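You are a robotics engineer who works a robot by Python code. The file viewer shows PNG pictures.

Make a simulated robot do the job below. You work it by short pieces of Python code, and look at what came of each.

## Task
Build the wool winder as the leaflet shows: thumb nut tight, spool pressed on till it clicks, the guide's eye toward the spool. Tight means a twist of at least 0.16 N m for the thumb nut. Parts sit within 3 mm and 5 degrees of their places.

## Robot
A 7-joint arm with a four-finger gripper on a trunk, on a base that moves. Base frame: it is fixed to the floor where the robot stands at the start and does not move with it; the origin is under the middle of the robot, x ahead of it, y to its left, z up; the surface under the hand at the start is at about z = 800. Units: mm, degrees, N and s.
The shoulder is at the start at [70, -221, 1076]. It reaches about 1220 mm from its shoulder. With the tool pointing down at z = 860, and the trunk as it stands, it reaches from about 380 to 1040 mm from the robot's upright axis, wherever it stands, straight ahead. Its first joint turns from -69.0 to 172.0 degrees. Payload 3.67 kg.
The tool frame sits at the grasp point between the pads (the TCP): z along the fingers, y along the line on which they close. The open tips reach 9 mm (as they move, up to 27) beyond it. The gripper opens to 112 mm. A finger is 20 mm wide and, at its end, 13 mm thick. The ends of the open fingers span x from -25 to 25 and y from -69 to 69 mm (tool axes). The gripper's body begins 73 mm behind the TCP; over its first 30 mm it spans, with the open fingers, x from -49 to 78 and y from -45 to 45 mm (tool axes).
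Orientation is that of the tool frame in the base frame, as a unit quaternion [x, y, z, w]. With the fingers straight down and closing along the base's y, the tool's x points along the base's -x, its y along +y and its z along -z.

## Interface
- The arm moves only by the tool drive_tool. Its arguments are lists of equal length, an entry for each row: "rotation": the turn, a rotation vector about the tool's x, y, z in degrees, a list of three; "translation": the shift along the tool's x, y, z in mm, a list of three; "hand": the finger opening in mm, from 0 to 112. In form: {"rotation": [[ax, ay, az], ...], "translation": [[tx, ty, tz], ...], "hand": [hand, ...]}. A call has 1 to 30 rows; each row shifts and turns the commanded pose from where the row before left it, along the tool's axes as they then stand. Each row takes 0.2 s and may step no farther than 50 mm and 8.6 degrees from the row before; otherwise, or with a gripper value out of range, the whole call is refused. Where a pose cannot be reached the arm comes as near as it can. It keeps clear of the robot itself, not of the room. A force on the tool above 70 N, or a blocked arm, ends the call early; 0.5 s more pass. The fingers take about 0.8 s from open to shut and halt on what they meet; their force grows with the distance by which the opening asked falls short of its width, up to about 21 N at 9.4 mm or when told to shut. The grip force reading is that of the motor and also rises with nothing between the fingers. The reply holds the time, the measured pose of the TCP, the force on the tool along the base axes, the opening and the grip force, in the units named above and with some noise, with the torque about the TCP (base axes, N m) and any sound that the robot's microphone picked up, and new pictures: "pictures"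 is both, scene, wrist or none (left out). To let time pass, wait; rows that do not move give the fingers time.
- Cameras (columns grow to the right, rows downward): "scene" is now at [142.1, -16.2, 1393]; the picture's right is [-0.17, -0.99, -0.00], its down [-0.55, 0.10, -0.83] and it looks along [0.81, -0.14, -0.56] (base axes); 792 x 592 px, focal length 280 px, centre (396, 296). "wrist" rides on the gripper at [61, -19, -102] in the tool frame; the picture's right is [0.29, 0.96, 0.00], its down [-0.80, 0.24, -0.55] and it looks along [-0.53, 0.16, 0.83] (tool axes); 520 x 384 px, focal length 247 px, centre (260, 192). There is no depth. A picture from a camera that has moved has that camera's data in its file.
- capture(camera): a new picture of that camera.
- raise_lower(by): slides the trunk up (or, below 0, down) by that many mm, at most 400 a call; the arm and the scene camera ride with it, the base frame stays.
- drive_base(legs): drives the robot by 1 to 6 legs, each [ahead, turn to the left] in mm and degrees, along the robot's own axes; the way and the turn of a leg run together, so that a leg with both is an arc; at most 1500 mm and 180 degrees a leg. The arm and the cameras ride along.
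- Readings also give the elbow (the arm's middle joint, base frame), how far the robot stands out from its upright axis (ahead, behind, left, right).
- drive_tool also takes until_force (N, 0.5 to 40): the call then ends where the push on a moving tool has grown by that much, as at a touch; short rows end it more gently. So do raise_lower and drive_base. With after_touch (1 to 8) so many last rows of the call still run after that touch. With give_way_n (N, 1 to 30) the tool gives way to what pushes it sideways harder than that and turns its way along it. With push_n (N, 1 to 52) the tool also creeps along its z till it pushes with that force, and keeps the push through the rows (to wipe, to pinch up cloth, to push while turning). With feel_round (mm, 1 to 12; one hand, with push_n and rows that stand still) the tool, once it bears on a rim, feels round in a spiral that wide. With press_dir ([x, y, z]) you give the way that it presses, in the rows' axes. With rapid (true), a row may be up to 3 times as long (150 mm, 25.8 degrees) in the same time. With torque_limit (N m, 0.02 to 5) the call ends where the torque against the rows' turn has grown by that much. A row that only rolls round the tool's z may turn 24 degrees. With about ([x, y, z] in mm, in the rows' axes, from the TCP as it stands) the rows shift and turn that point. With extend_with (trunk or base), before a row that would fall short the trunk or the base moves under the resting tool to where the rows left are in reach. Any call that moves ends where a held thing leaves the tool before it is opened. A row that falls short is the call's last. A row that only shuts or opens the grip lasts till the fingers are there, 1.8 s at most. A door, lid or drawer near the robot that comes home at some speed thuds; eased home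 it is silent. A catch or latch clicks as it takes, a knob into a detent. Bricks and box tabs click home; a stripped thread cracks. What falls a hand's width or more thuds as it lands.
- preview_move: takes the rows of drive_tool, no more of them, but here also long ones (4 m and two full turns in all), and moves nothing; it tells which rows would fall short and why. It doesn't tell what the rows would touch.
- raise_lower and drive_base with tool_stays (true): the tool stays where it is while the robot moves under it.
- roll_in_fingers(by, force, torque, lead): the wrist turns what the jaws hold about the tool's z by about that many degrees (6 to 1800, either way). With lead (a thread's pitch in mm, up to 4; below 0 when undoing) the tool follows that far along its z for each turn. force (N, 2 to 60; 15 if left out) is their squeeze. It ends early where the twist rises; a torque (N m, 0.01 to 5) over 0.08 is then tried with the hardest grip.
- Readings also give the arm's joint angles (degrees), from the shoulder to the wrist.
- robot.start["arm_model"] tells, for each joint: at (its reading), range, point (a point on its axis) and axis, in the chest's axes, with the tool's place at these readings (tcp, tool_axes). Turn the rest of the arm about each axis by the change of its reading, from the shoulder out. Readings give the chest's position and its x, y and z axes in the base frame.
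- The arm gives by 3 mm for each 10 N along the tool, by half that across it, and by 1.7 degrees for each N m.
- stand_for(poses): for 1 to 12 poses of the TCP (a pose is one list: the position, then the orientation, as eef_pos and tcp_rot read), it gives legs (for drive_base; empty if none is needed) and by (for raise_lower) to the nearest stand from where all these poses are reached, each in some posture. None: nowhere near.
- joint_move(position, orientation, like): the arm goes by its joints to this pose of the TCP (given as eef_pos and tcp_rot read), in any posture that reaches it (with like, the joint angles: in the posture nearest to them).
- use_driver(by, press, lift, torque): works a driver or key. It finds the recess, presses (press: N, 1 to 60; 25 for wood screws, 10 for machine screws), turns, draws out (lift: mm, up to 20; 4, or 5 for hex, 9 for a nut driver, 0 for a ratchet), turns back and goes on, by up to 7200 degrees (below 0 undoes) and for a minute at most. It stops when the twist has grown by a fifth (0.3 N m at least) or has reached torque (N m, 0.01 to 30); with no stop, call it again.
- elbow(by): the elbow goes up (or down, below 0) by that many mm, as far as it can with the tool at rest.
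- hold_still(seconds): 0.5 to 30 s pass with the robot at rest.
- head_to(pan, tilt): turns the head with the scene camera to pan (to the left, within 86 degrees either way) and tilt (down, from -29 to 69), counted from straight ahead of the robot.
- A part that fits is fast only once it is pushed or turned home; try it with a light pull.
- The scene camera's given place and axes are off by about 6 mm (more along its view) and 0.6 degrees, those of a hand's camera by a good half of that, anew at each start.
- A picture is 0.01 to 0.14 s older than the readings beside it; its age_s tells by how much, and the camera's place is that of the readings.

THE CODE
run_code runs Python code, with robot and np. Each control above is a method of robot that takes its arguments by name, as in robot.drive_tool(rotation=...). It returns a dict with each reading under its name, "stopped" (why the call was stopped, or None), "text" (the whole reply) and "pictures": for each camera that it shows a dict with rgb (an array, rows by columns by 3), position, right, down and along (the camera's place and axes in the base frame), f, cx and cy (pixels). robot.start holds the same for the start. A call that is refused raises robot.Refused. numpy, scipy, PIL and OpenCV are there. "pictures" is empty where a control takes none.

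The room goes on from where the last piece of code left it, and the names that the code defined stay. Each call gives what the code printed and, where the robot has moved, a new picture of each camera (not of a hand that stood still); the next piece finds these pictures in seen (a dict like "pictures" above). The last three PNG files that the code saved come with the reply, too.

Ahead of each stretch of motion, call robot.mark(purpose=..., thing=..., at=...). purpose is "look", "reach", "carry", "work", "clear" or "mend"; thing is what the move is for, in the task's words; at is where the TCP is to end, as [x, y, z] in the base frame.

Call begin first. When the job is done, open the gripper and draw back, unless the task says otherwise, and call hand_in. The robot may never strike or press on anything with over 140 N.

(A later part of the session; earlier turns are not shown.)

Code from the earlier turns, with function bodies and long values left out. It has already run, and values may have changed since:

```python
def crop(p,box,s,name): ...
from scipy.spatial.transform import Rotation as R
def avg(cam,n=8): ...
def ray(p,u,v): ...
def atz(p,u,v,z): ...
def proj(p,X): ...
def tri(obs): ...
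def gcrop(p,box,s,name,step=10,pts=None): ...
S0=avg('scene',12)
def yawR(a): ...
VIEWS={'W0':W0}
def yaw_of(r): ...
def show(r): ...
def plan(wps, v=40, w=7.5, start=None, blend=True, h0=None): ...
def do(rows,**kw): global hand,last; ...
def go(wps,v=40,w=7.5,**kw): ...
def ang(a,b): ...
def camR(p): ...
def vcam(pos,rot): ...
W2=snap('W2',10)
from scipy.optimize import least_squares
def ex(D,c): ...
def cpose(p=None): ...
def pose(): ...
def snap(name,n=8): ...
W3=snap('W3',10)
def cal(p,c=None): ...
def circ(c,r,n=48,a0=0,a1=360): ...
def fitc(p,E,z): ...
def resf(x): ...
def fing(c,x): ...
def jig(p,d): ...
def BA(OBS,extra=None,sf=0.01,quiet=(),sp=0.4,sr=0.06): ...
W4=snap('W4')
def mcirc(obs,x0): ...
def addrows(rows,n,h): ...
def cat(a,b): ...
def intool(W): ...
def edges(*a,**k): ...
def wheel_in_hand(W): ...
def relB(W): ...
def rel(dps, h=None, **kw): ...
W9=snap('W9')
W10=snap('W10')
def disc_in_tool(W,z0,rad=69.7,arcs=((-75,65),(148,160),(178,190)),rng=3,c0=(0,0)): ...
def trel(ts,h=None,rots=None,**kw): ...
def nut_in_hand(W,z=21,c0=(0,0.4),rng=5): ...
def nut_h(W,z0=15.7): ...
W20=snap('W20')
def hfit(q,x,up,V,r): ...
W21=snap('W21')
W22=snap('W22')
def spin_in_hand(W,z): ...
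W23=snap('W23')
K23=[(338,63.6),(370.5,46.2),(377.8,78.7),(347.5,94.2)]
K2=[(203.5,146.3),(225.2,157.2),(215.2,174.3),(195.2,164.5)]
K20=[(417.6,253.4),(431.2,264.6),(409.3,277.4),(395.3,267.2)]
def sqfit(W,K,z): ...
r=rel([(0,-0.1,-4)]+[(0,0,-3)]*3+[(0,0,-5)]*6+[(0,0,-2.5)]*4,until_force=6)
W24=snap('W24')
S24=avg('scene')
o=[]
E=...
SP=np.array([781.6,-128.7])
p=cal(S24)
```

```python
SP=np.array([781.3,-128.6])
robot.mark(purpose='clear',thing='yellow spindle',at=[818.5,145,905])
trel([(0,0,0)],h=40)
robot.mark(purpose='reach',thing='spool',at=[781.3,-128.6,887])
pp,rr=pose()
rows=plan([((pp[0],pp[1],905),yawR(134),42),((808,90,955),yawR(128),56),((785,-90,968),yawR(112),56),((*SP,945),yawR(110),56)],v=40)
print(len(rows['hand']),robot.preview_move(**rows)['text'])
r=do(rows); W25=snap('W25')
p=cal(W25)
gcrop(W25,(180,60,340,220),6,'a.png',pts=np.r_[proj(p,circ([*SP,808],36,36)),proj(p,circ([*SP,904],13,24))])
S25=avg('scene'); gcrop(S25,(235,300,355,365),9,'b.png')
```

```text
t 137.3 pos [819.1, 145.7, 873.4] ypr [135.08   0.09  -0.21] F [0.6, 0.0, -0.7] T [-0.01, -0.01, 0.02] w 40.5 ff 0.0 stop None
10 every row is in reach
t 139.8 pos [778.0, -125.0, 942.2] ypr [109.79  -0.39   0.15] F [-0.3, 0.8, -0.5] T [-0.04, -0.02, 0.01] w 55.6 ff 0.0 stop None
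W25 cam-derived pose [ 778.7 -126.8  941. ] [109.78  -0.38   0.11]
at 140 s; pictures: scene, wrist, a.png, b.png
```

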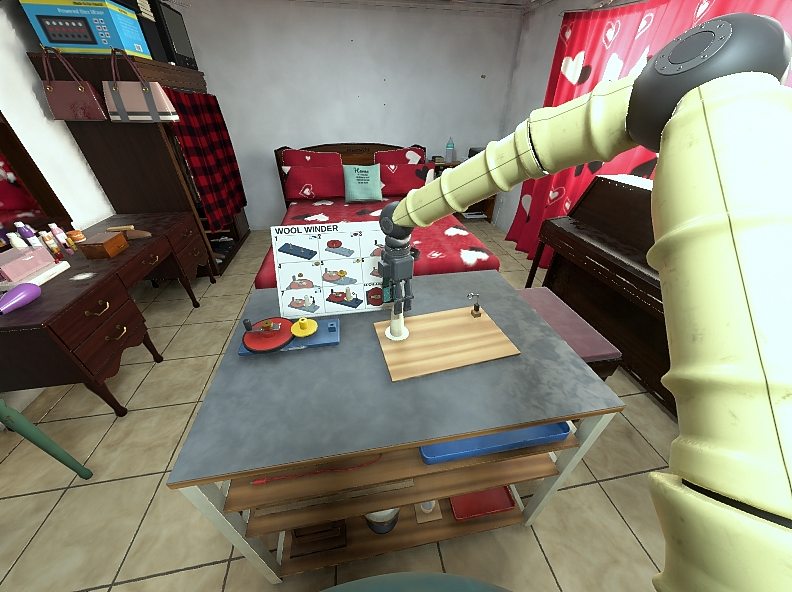

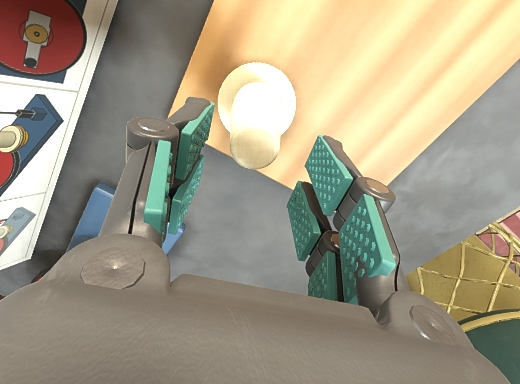

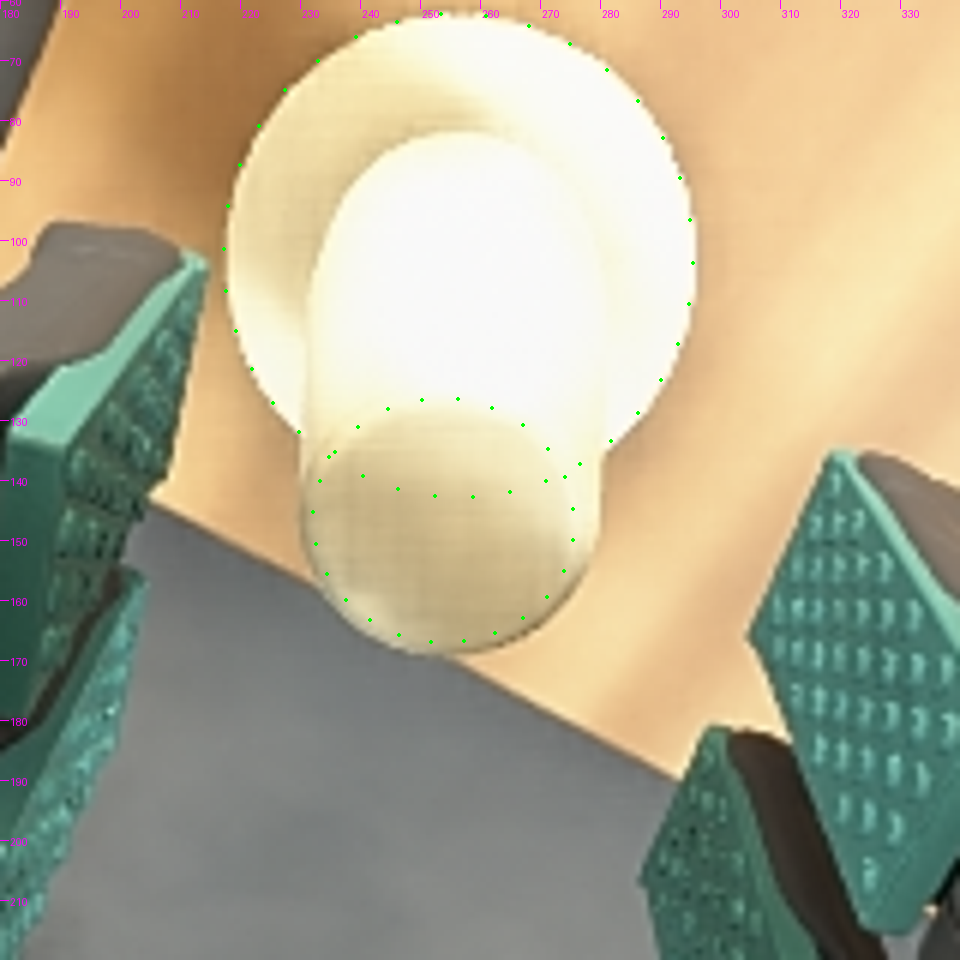

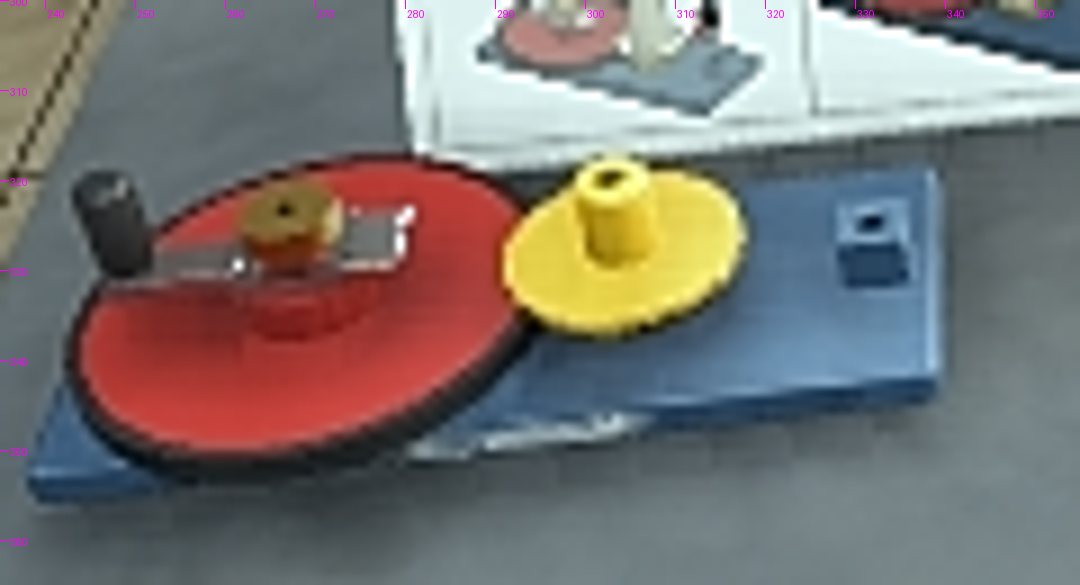

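```python
E=edges(p,[*SP,808],36,n=50,a0=170,a1=400,rng=3); f=fitc(p,E,808); print(f); SP=f[0][:2]
rows=addrows(plan([((*SP,918),yawR(110),56),((*SP,882),yawR(110),52)],v=20),1,20)
r=do(rows); W26=snap('W26')
x,E2=disc_in_tool(W26,W26['pos'][2]-808,rad=f[0][2],c0=(0,0),arcs=((-80,60),),rng=4); SR=f[0][2]
gcrop(W26,(180,60,340,250),5,'a.png',pts=E2)
gcrop(W25,(0,0,120,270),4,'b.png')
```

```text
(array([ 780.72, -128.6 ,   36.12]), np.float64(0.08), 50)
t 141.4 pos [782.7, -128.6, 883.9] ypr [110.36   0.35   0.1 ] F [0.5, 0.9, -0.3] T [-0.03, 0.0, 0.01] w 36.4 ff 20.5 stop None
W26 cam-derived pose [ 781.6 -129.3  882.3] [110.36   0.24   0.16]
disc in tool [-0.59 -0.07 76.32] 0.1 46
at 141 s; pictures: scene, wrist, a.png, b.png
```

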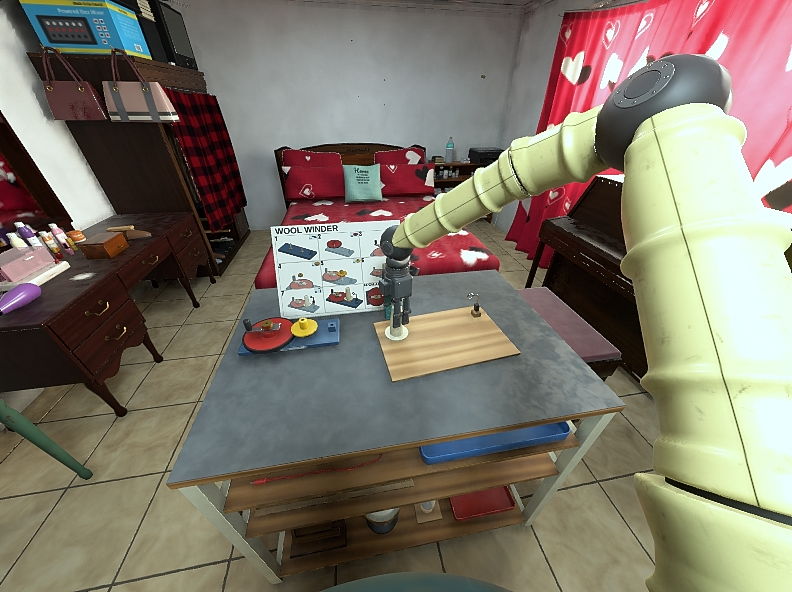

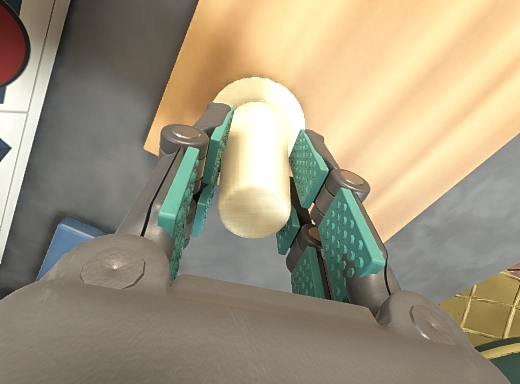

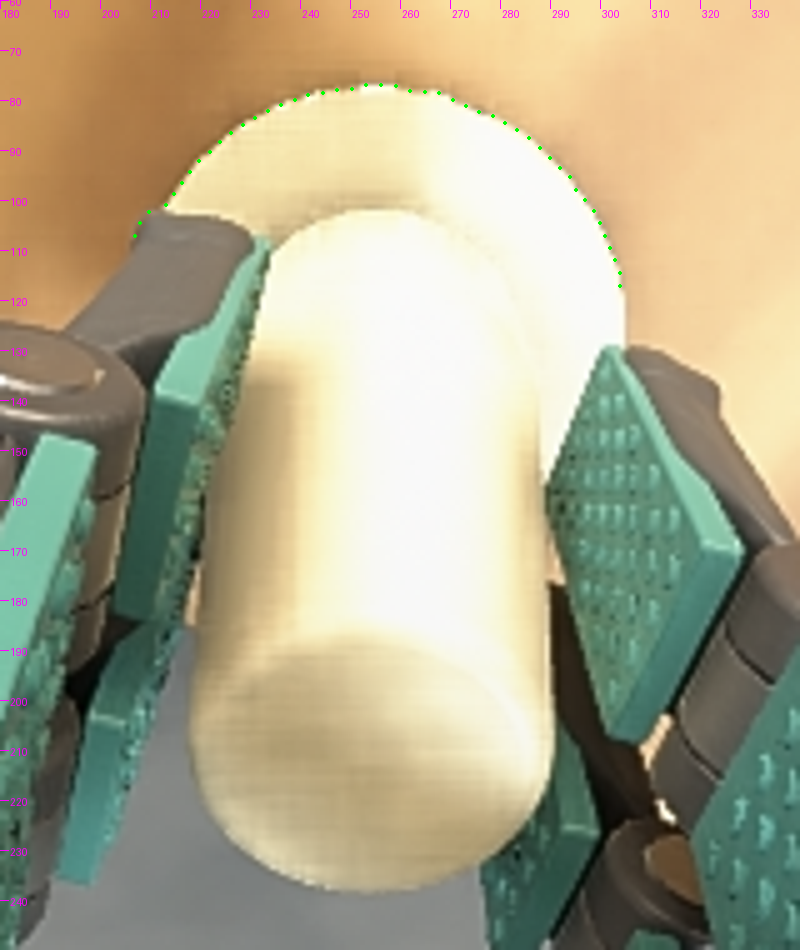

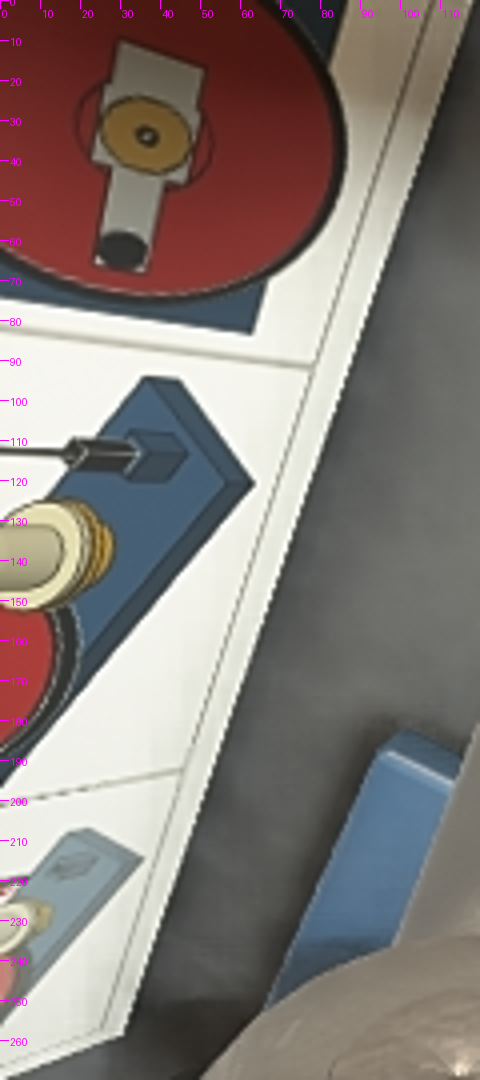

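```python
robot.mark(purpose='carry',thing='spool',at=[818.6,145.3,920])
B=np.array([818.6,145.3]); pp,rr=pose()
rows=plan([((pp[0],pp[1]+2,905),yawR(110),20),((792,-50,962),yawR(107),20),((815,115,975),yawR(101),20),((B[0],B[1]-1,963),yawR(100),20),((*B,954),yawR(100),20)],v=36)
print(len(rows['hand']),robot.preview_move(**rows)['text'])
r=do(rows); W27=snap('W27')
def spool_in_hand(W):
    q=intool(W); E=edges(q,[0,0,74.5],36.1,n=40,a0=-65,a1=55,rng=2.5); f=fitc(q,E,74.5); print('spool flange',f); return f[0],E
spool_in_hand(W26); f,E2=spool_in_hand(W27)
p=cal(W27)
gcrop(W27,(180,0,340,250),4.5,'a.png',pts=E2)
S27=avg('scene'); gcrop(S27,(255,280,355,360),10,'b.png')
```

```text
11 every row is in reach
t 144.0 pos [818.7, 148.5, 955.5] ypr [99.82  0.07 -0.09] F [0.1, -0.5, 0.1] T [0.01, 0.0, 0.05] w 36.4 ff 21.3 stop None
W27 cam-derived pose [819.2 146.8 954.1] [99.79  0.07 -0.04]
spool flange (array([ 0.55, -0.35, 35.34]), np.float64(0.11), 40)
spool flange (array([ 0.52, -0.34, 35.47]), np.float64(0.1), 40)
at 144 s; pictures: scene, wrist, a.png, b.png
```

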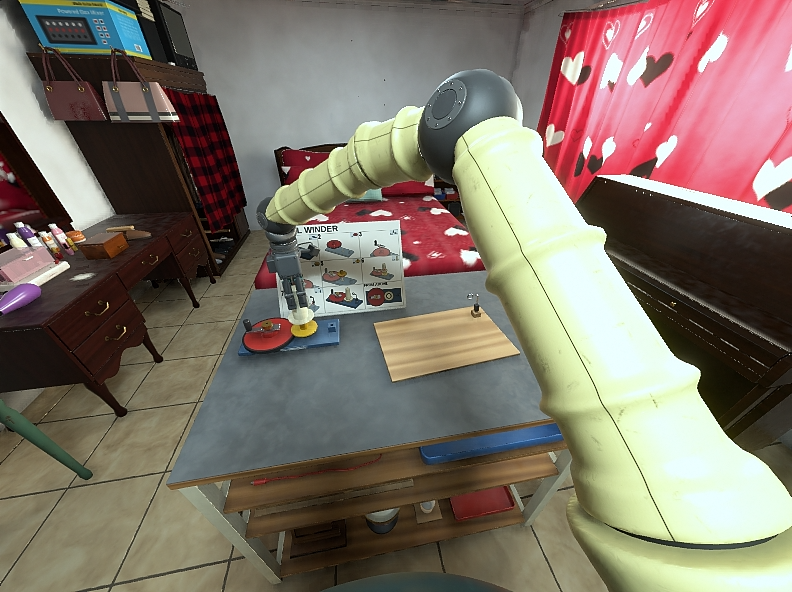

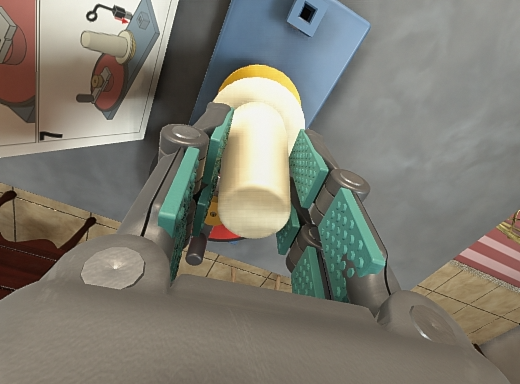

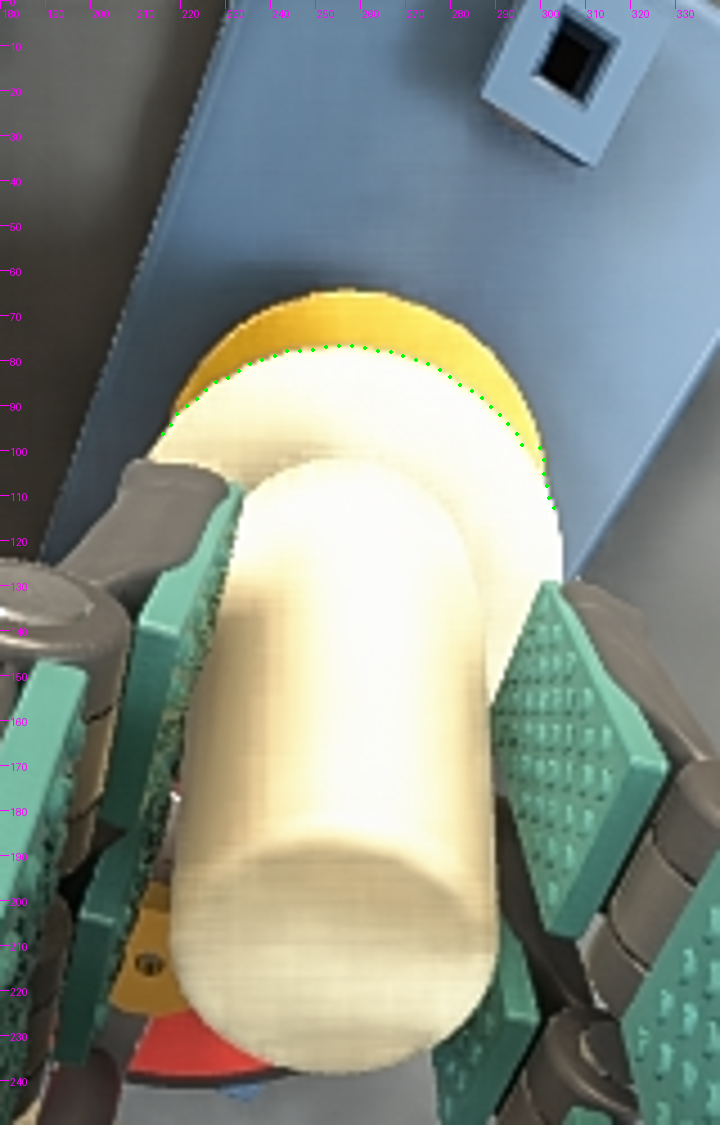

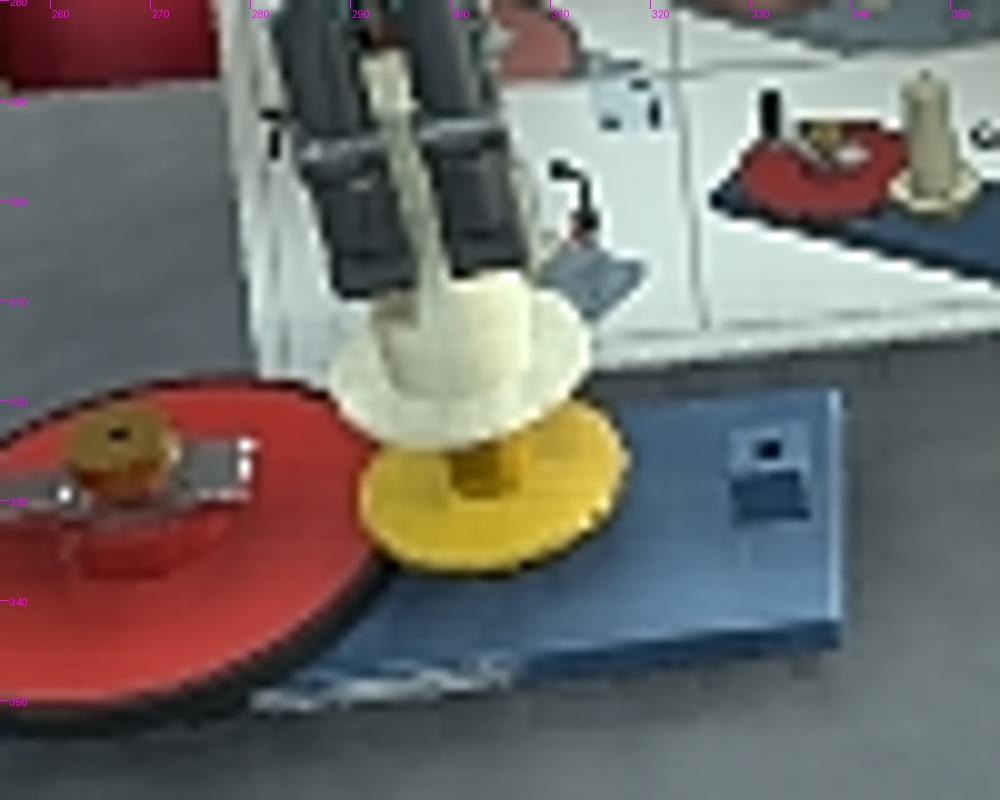

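```python
def fitr(q,E,z,r):
    X=np.array([atz(q,u,v,z) for u,v in E])[:,:2]
    s=least_squares(lambda x:np.linalg.norm(X-x,axis=1)-r,[0.1,0.1],loss='cauchy',f_scale=0.2); return s.x
q=intool(W27); z=W27['pos'][2]-837.3
E=edges(q,[1.5,1,z],37.9,n=30,a0=-60,a1=30,rng=3); yc=fitr(q,E,z,38.0); sc=fitr(q,E2,74.5,36.0); print(yc,fitc(q,E,z),sc, W27['rot'].inv().apply(np.r_[B,837]-W27['pos']))
d=yc-sc; print(d); assert np.linalg.norm(d)<3.5
r=trel([(d[0],d[1],4)]+[(0,0,3)]*4+[(0,0,4)]*6,until_force=7); print(r['text'][-250:])
W28=snap('W28'); spool_in_hand(W28)
S28=avg('scene'); gcrop(S28,(255,280,355,360),10,'b.png')
```

```text
[0.90327263 1.02883406] (array([ 1.1 ,  0.99, 37.81]), np.float64(0.09), 30) [-0.08267993 -0.25684367] [  1.34314867   0.6528604  117.10217974]
[0.98595256 1.28567773]
t 146.1 pos [819.6, 145.9, 936.1] ypr [99.98  0.07 -0.09] F [-0.7, -0.3, -0.5] T [0.0, -0.02, -0.02] w 36.4 ff 21.1 stop stopped in row 8: the force on the tool changed by as much as was asked; the commanded pose now lies on the row's line, as far along as the tool got
[[1.0, 0.0001, -0.0001], [-0.0001, 1.0, 0.0001], [0.0001, -0.0001, 1.0]]
head pan, tilt: [-9.9, 34.2]
stopped in row 8: the force on the tool changed by as much as was asked; the commanded pose now lies on the row's line, as far along as the tool got
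W28 cam-derived pose [819.1 144.3 935.9] [99.8  -0.07 -0.04]
spool flange (array([-0.33, -0.16, 35.8 ]), np.float64(0.06), 39)
at 146 s; pictures: scene, wrist, b.png
```

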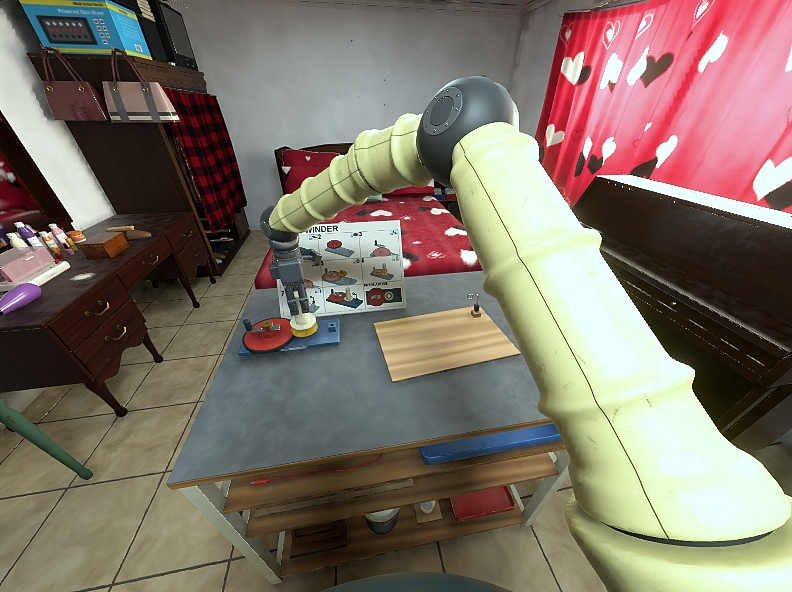

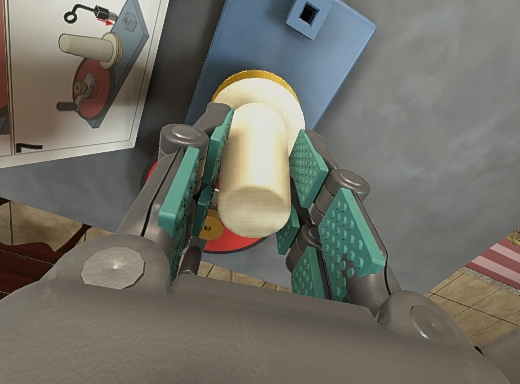

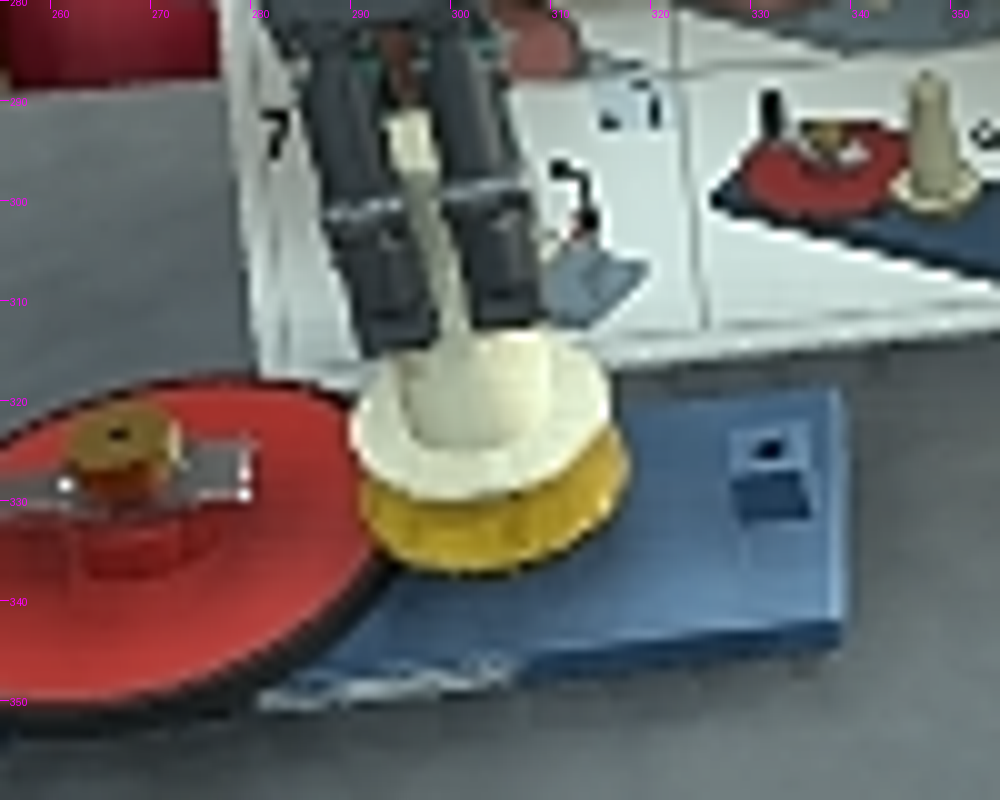

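```python
robot.mark(purpose='work',thing='spool',at=[819,145,916])
r=trel([(0,0,2.5)]*8+[(0,0,1.5)]*7,until_force=30); print(r['text'])
W29=snap('W29'); spool_in_hand(W29)
S29=avg('scene'); gcrop(S29,(255,280,355,360),10,'b.png'); gcrop(W29,(180,50,340,250),5,'a.png')
```

```text
t 149.4 pos [818.9, 145.2, 914.2] ypr [99.82  0.07 -0.09] F [-0.3, -0.6, 15.8] T [-0.14, 0.13, 0.01] w 36.4 ff 20.6 stop None
time: 149.4
eef_pos: [818.9, 145.2, 914.2]
tcp_rot: [0.765, -0.644, 0.0, 0.001]
contact_force: [-0.3, -0.6, 15.8]
wrist_torque: [-0.14, 0.13, 0.01]
grip_width: 36.4
finger_force: 20.6
joint angles: [124.5, -4.7, 39.6, 75.1, -34.4, -60.4, -52.7]
elbow: [510.7, -153.6, 1345.5]
joints allow a turn about the tool's z of: [100.0, -130.0]
trunk travel left (down, up): [-527.0, 313.0]
robot x, y, heading: [-2.2, 0.3, -0.1]
stands out: [886.0, 280.0, 300.0, 300.0]
chest position: [-0.6, -0.9, 1079.2]
chest axes: [[1.0, 0.0, 0.001], [0.0, 1.0, 0.0003], [-0.001, -0.0003, 1.0]]
head pan, tilt: [-9.9, 34.2]
heard: snap
W29 cam-derived pose [818.6 145.6 914.4] [99.84 -0.06 -0.22]
spool flange (array([-1.6 ,  1.05, 37.48]), np.float64(0.12), 37)
at 149 s; pictures: scene, wrist, b.png, a.png
```

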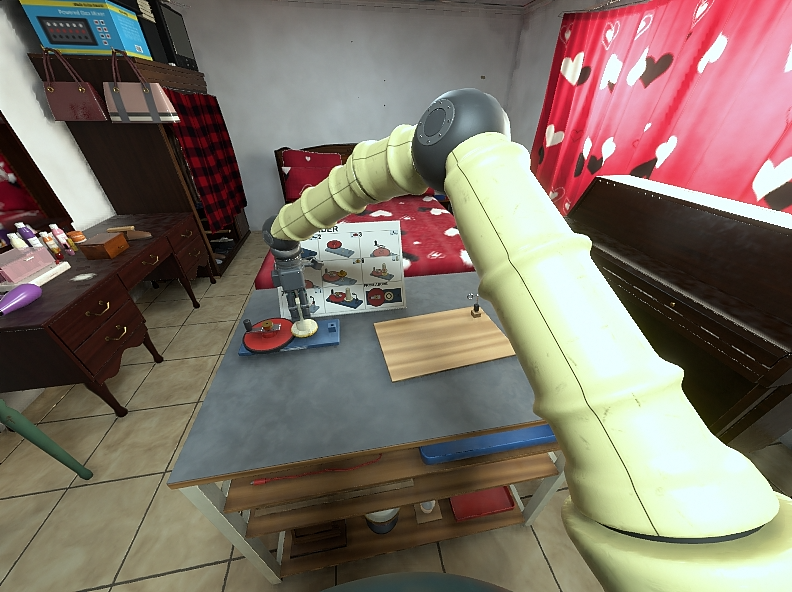

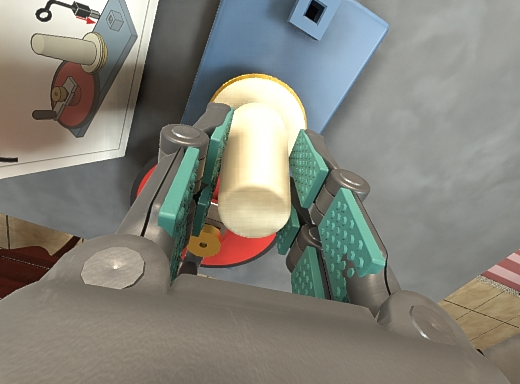

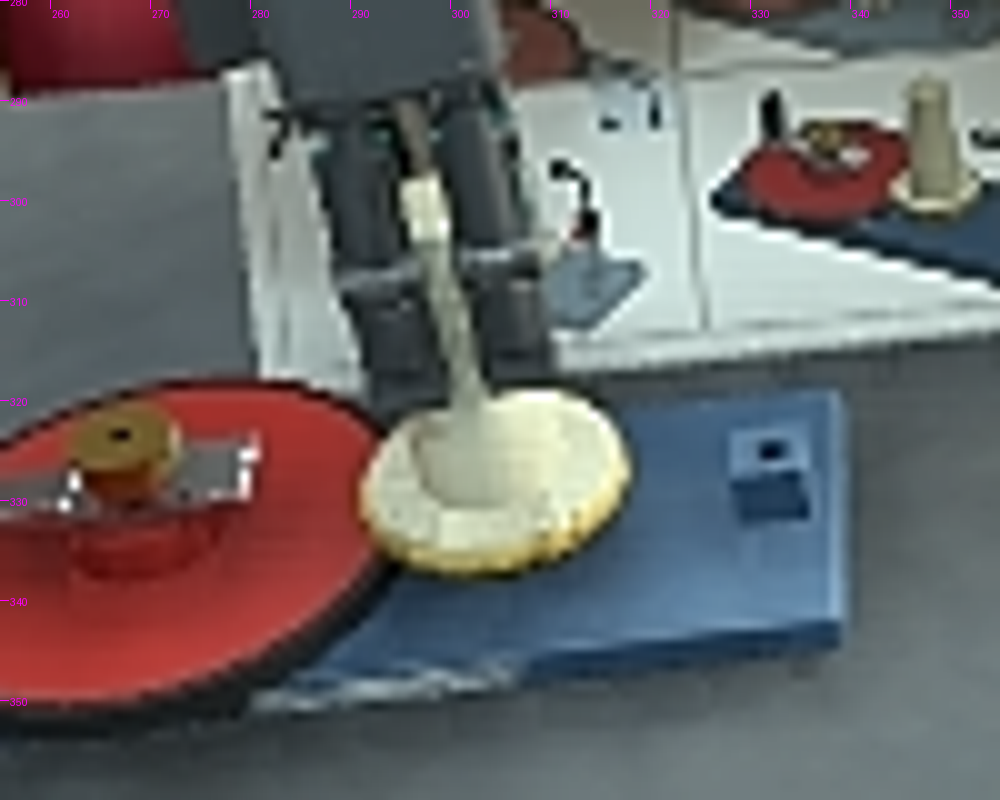

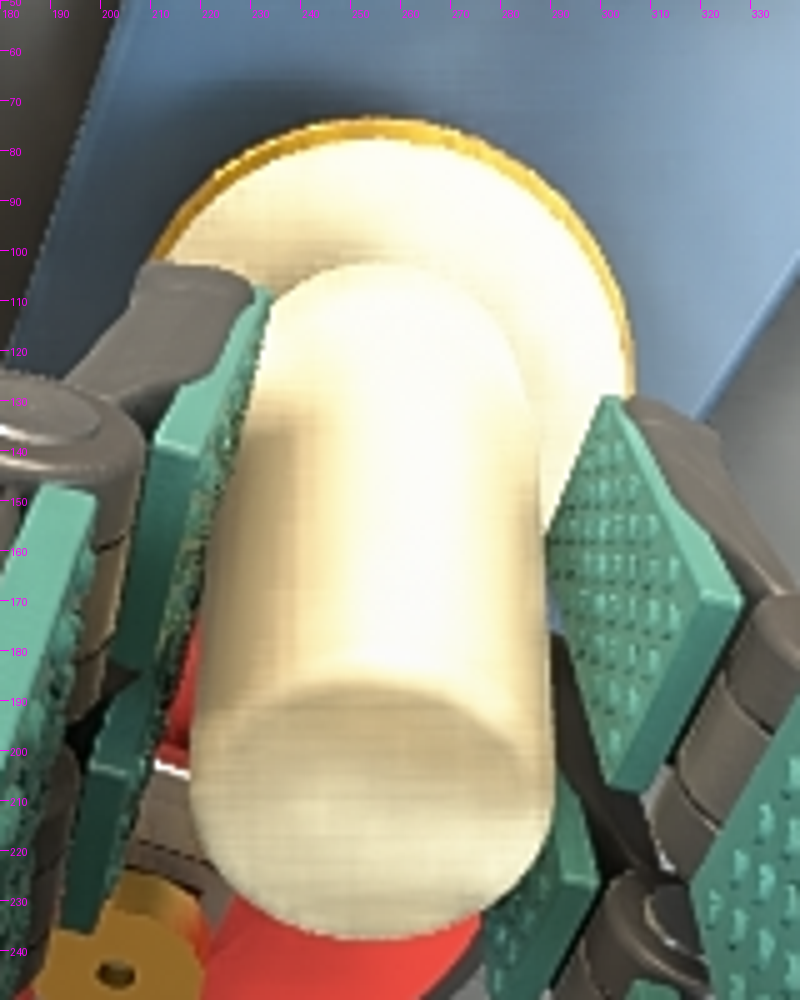

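```python
gcrop(W22,(170,0,350,90),7,'a.png'); gcrop(W21,(190,0,350,90),7,'b.png'); gcrop(S29,(460,285,495,325),22,'c.png',step=5)
```

```text
at 149 s; pictures: a.png, b.png, c.png
```

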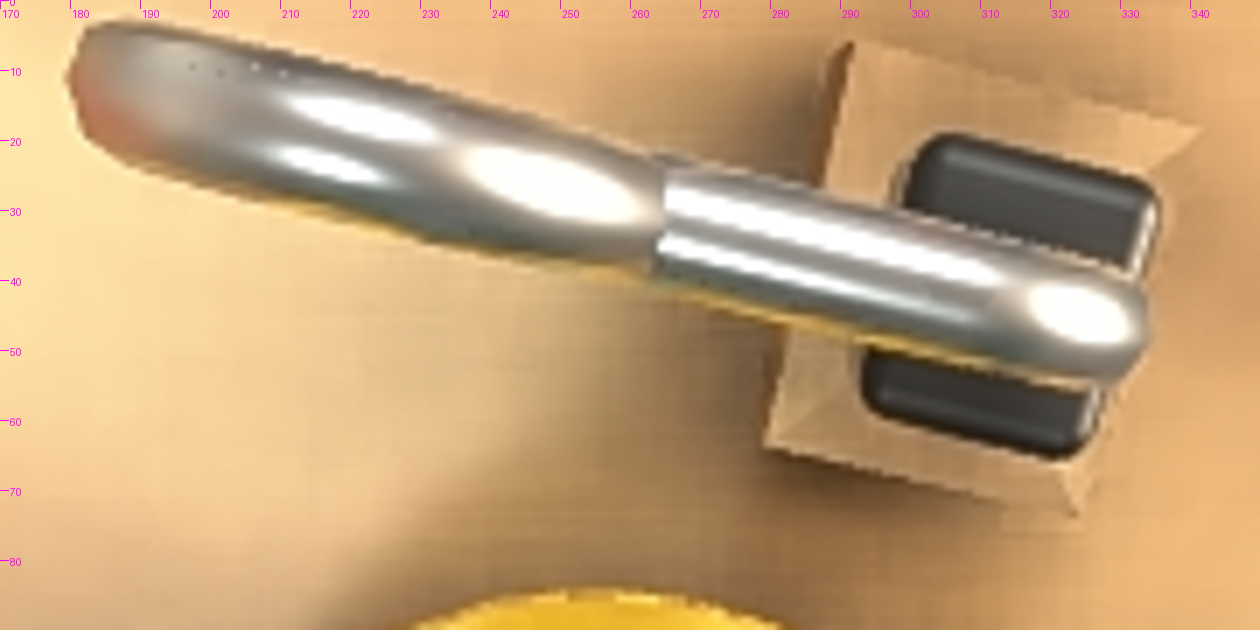

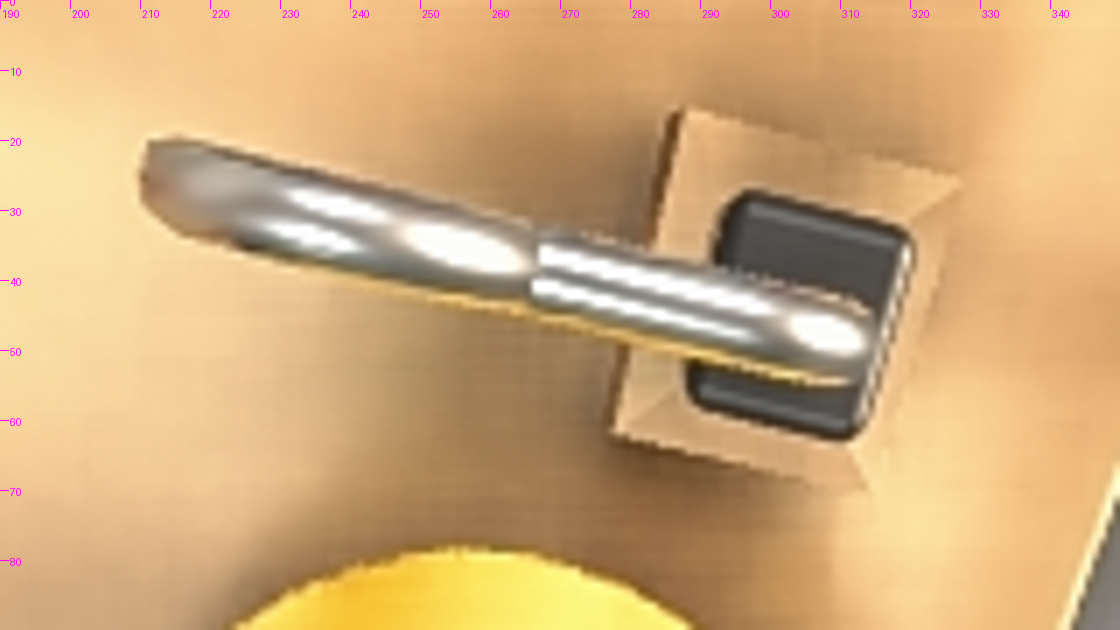

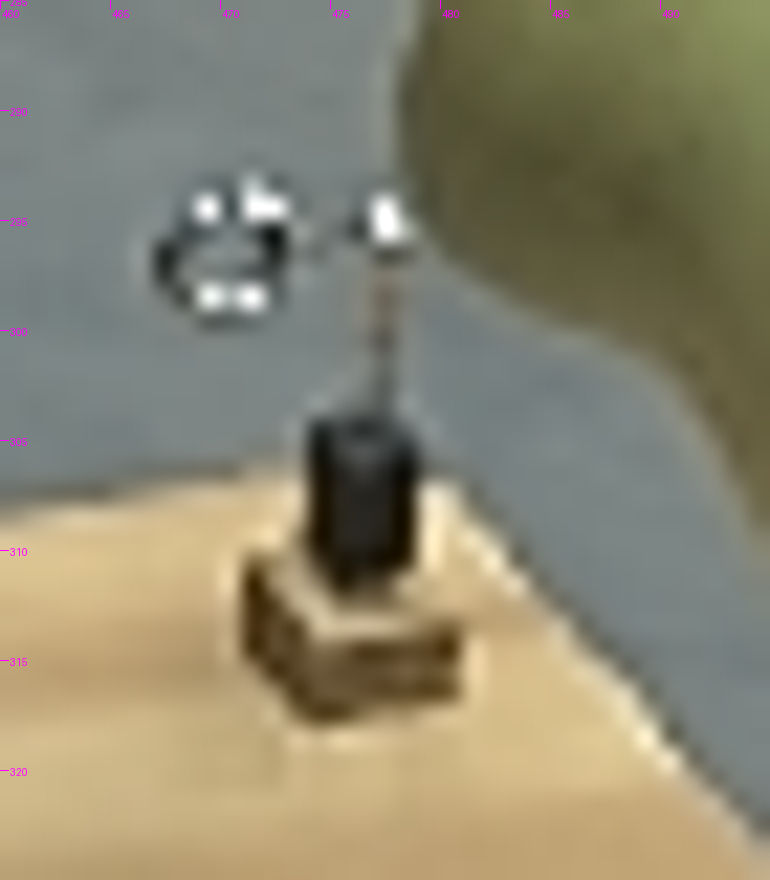

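```python
p21,p22,p3=cal(W21),cal(W22),cal(W3)
print('holder corner',tri([(p21,277,62),(p22,279.5,63.5),(p3,48.3,138)]))
print('holder corner2',tri([(p21,287.7,15),(p22,291.8,5.8),(p3,47.8,162.7)]))
print('holder corner3',tri([(p21,314.3,70.3),(p22,324.2,73.8),(p3,13.4,125.2)]))
print('block corner',tri([(p21,287.3,58),(p22,292,59),(p3,13.5,157.5)]))
for z in (846,848,850):
    print(sqfit(W21,[(294.3,26),(321.8,32.7),(312.8,63.8),(287,58)],z),sqfit(W22,[(301,17.8),(337,26.4),(325,66.7),(291.7,58.8)],z))
print('block bottom',[atz(p3,37.3,145.8,z).round(1) for z in (820,822,824,826)])
for W,a,b in((p21,(309,48.5),(211,25.8)),(p22,(325.5,46.5),(181,11))):
    A_,B_=atz(W,*a,886),atz(W,*b,886); print(A_.round(1),B_.round(1),ang(A_,B_))
print('ring tip',tri([(p21,210,25.7),(p22,179.5,11),(p3,31,209)]))
gcrop(W3,(0,110,80,230),9,'a.png')
```

```text
holder corner (array([ 813.36919034, -395.03582676,  819.95073615]), [array([-0.1,  0.9]), array([-0.9, -2.2]), array([-0.9, -0.7])])
holder corner2 (array([ 837.42507211, -392.76907364,  820.09927809]), [array([-0.6,  1.6]), array([-0.1, -3.4]), array([-0.7, -0.6])])
holder corner3 (array([ 815.78888519, -418.99551287,  820.23157547]), [array([-0.5,  1. ]), array([-0.1, -2.2]), array([-0.9, -0.5])])
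block corner (array([ 818.60707053, -396.90327366,  849.38953395]), [array([-0.1,  1.7]), array([ 0.3, -2. ]), array([0.1, 0.1])])
(array([ 826.97, -403.31,  846.  ]), np.float64(14.25), np.float64(5.82)) (array([ 825.42, -403.72,  846.  ]), np.float64(14.24), np.float64(6.2))
(array([ 826.97, -402.98,  848.  ]), np.float64(14.06), np.float64(5.82)) (array([ 825.4 , -403.33,  848.  ]), np.float64(13.99), np.float64(6.2))
(array([ 826.97, -402.66,  850.  ]), np.float64(13.86), np.float64(5.82)) (array([ 825.37, -402.95,  850.  ]), np.float64(13.74), np.float64(6.2))
block bottom [array([ 825.5, -401.2,  820. ]), array([ 823.7, -400. ,  822. ]), array([ 822. , -398.8,  824. ]), array([ 820.3, -397.6,  826. ])]
[ 826.6 -399.   886. ] [ 822.8 -362.3  886. ] 96.03075780081653
[ 825.1 -399.2  886. ] [ 821.6 -362.3  886. ] 95.48039499867912
ring tip (array([ 821.67914766, -361.85671463,  883.02642998]), [array([0.5, 3.1]), array([ 2.7, -0.4]), array([1.4, 1.5])])
at 149 s; pictures: a.png
```

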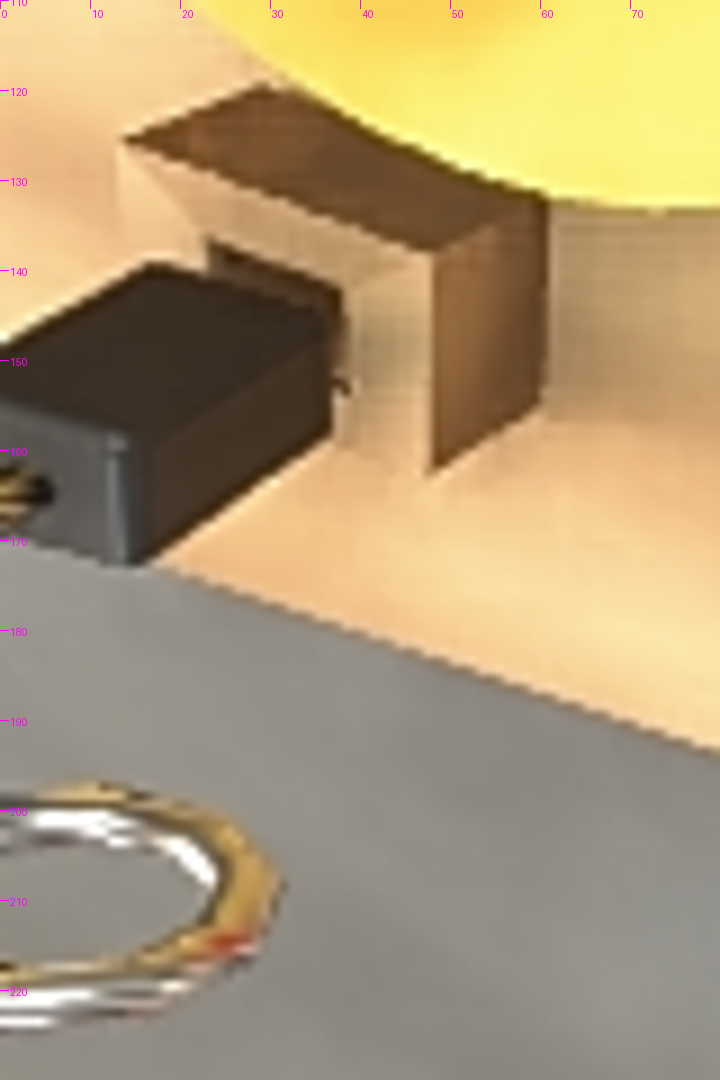

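```python
def gmodel(x):
    # origin: block top centre; local +Y toward the eye
    c=x[:3]; Rg=R.from_euler('z',x[3],degrees=True)*R.from_rotvec([x[4],x[5],0],degrees=True); a,H,L=x[6:9]
    f=lambda v: c+Rg.apply(v)
    return dict(tmp=f([-a,a,0]),tpp=f([a,a,0]),tpm=f([a,-a,0]),tmm=f([-a,-a,0]),bmm=f([-a,-a,-H]),bmp=f([-a,a,-H]),bpp=f([a,a,-H]),bpm=f([a,-a,-H]),base=f([0,0,0]),bend=f([0,0,L]),tip=f([0,x[9],L])),Rg
GO={'W3':dict(bmm=(17,138.6),bmp=(37.3,146),bpp=(37.2,158.6),tmp=(14.5,158.2),tpp=(14.5,173.8),base=(2.5,164.5),tip=(31,209.5),h1=(48.3,138),h2=(47.8,162.7),h3=(13.4,125.2)),
'W21':dict(tpp=(294.3,26),tpm=(321.8,32.7),tmm=(312.8,63.8),tmp=(287,58),bend=(309,48.5),tip=(210,25.7),h1=(277,62),h2=(287.7,15),h3=(314.3,70.3)),
'W22':dict(tpp=(301,17.8),tpm=(337,26.4),tmm=(325,66.7),tmp=(291.7,58.8),bend=(325.3,46.7),tip=(179.5,11),h1=(279.5,63.5),h2=(291.8,5.8),h3=(324.2,73.8))}
def gres(x,ret=False):
    M,_=gmodel(x); M.update(h1=x[10:13],h2=x[13:16],h3=x[16:19]); out=list(x[19:28]/0.7); V={}
    for j,n in enumerate(GO):
        V[n]=p=cal(jig(VIEWS[n],np.r_[x[19+3*j:22+3*j],0,0,0]))
        for k,uv in GO[n].items(): out+=list((proj(p,M[k])-uv)/(4 if (k=='tip' and n=='W3') else 0.6))
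    return (M,V) if ret else np.array(out)
x0=np.r_[826,-403,849,6,-4,0,7,24,36,38,813.4,-395,820,837.4,-392.8,820,815.8,-419,820,np.zeros(9)]
s=least_squares(gres,x0,loss='soft_l1'); print(s.x.round(1)); print(np.sqrt(np.diag(np.linalg.inv(s.jac.T@s.jac)))[:10].round(2)); print(s.fun.round(1))
GX=s.x; M,V=gres(s.x,True)
gcrop(W3,(0,110,80,230),9,'a.png',pts=proj(V['W3'],list(M.values())))
gcrop(S0,(460,285,495,325),22,'c.png',step=5,pts=proj(cal(S0),list(M.values())))
```

```text
[ 826.4 -402.2  851.7    5.7   -5.8    0.     6.7   25.2   36.2   37.6  813.5 -395.1  820.   837.4 -392.8  820.4  815.9 -419.   820.3   -0.2   -0.5    0.3
   -0.5    0.2    0.     1.     0.3   -0.3]
[0.79 0.58 1.26 0.28 0.47 0.22 0.09 0.7  2.41 0.98]
[-0.2 -0.8  0.4 -0.7  0.2  0.1  1.5  0.4 -0.5 -1.5 -0.9 -0.6 -2.7  0.2 -0.3 -0.7  2.9  1.4  2.   1.1 -0.   0.7  0.8 -0.2 -0.2 -0.1 -0.2  0.1  0.1  0.   0.7
 -0.6  0.6 -0.2 -0.1  0.2 -0.7  0.1  0.3 -0.5 -1.8  1.1 -0.1  0.1  1.   0.3  0.1  0.4 -0.6  0.3 -0.3 -0.6 -0.1 -0.6 -0.2  0.4  0.2  0.4  1.  -1.1 -0.  -0.2
 -0.9 -0.2 -0. ]
at 149 s; pictures: a.png, c.png
```

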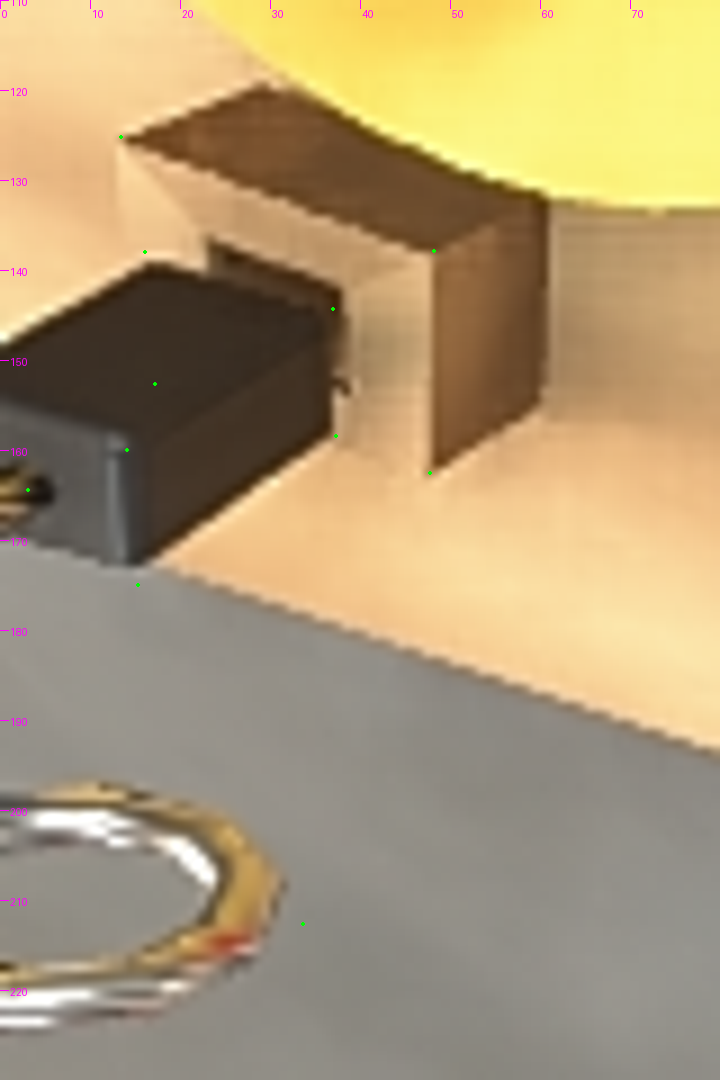

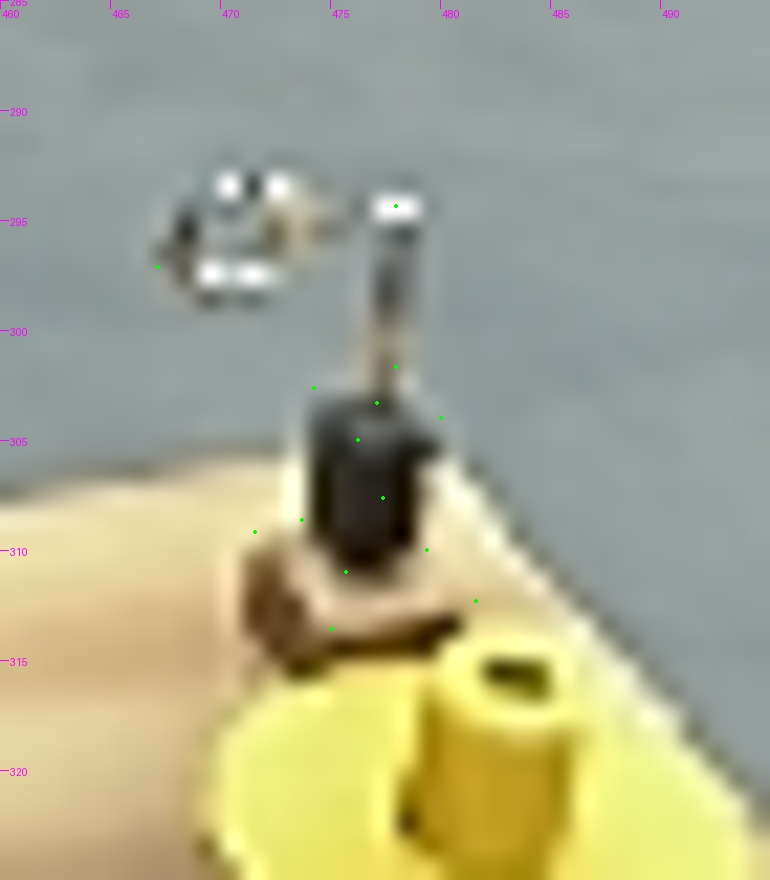

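```python
Rg=R.from_euler('z',5.8,degrees=True)*R.from_rotvec([-5.5,0,0],degrees=True); RG=Rg*yawR(90); GT=np.array([826.3,-402.7,850.3])
PG=GT-RG.apply([13,0,11.5]); PRE=PG-RG.apply([0,0,78]); print(PG,PRE)
robot.mark(purpose='clear',thing='spool',at=[818.6,145.6,978])
trel([(0,0,-5.5),(0,0,0)],h=[20,54])
pp,rr=pose(); print(pp)
robot.mark(purpose='reach',thing='guide',at=[float(v) for v in PG])
rows=plan([((pp[0],pp[1],975),yawR(100),54),((816,110,992),yawR(100),50),((815,-300,985),RG,42),(PRE+[0,8,14],RG,42),(PRE,RG,42)],v=44)
print(len(rows['hand']),robot.preview_move(**rows)['text'])
r=do(rows); W30=snap('W30')
M,_=gmodel(np.r_[GT,5.8,-5.5,0,7,24.5,36,37.6])
gcrop(W30,(215,70,305,200),8,'a.png',pts=proj(cal(W30),list(M.values())))
S30=avg('scene'); gcrop(S30,(235,285,355,365),9,'b.png')
```

```text
[ 824.8809294  -388.72951028  860.5010615 ] [ 824.12543569 -381.29181325  938.14196497]
t 150.4 pos [821.0, 146.3, 910.9] ypr [99.82  0.07 -0.09] F [0.2, 0.4, 0.4] T [-0.03, 0.01, -0.01] w 53.2 ff 0.1 stop None
[818.84545612 146.12990467 910.83808461]
15 every row is in reach
t 153.8 pos [823.3, -382.9, 936.3] ypr [95.59 -0.26 -5.34] F [0.3, -0.1, 0.4] T [0.04, -0.04, -0.01] w 43.7 ff 0.2 stop None
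W30 cam-derived pose [ 822.7 -383.9  935.1] [95.72 -0.45 -5.28]
at 154 s; pictures: scene, wrist, a.png, b.png
```

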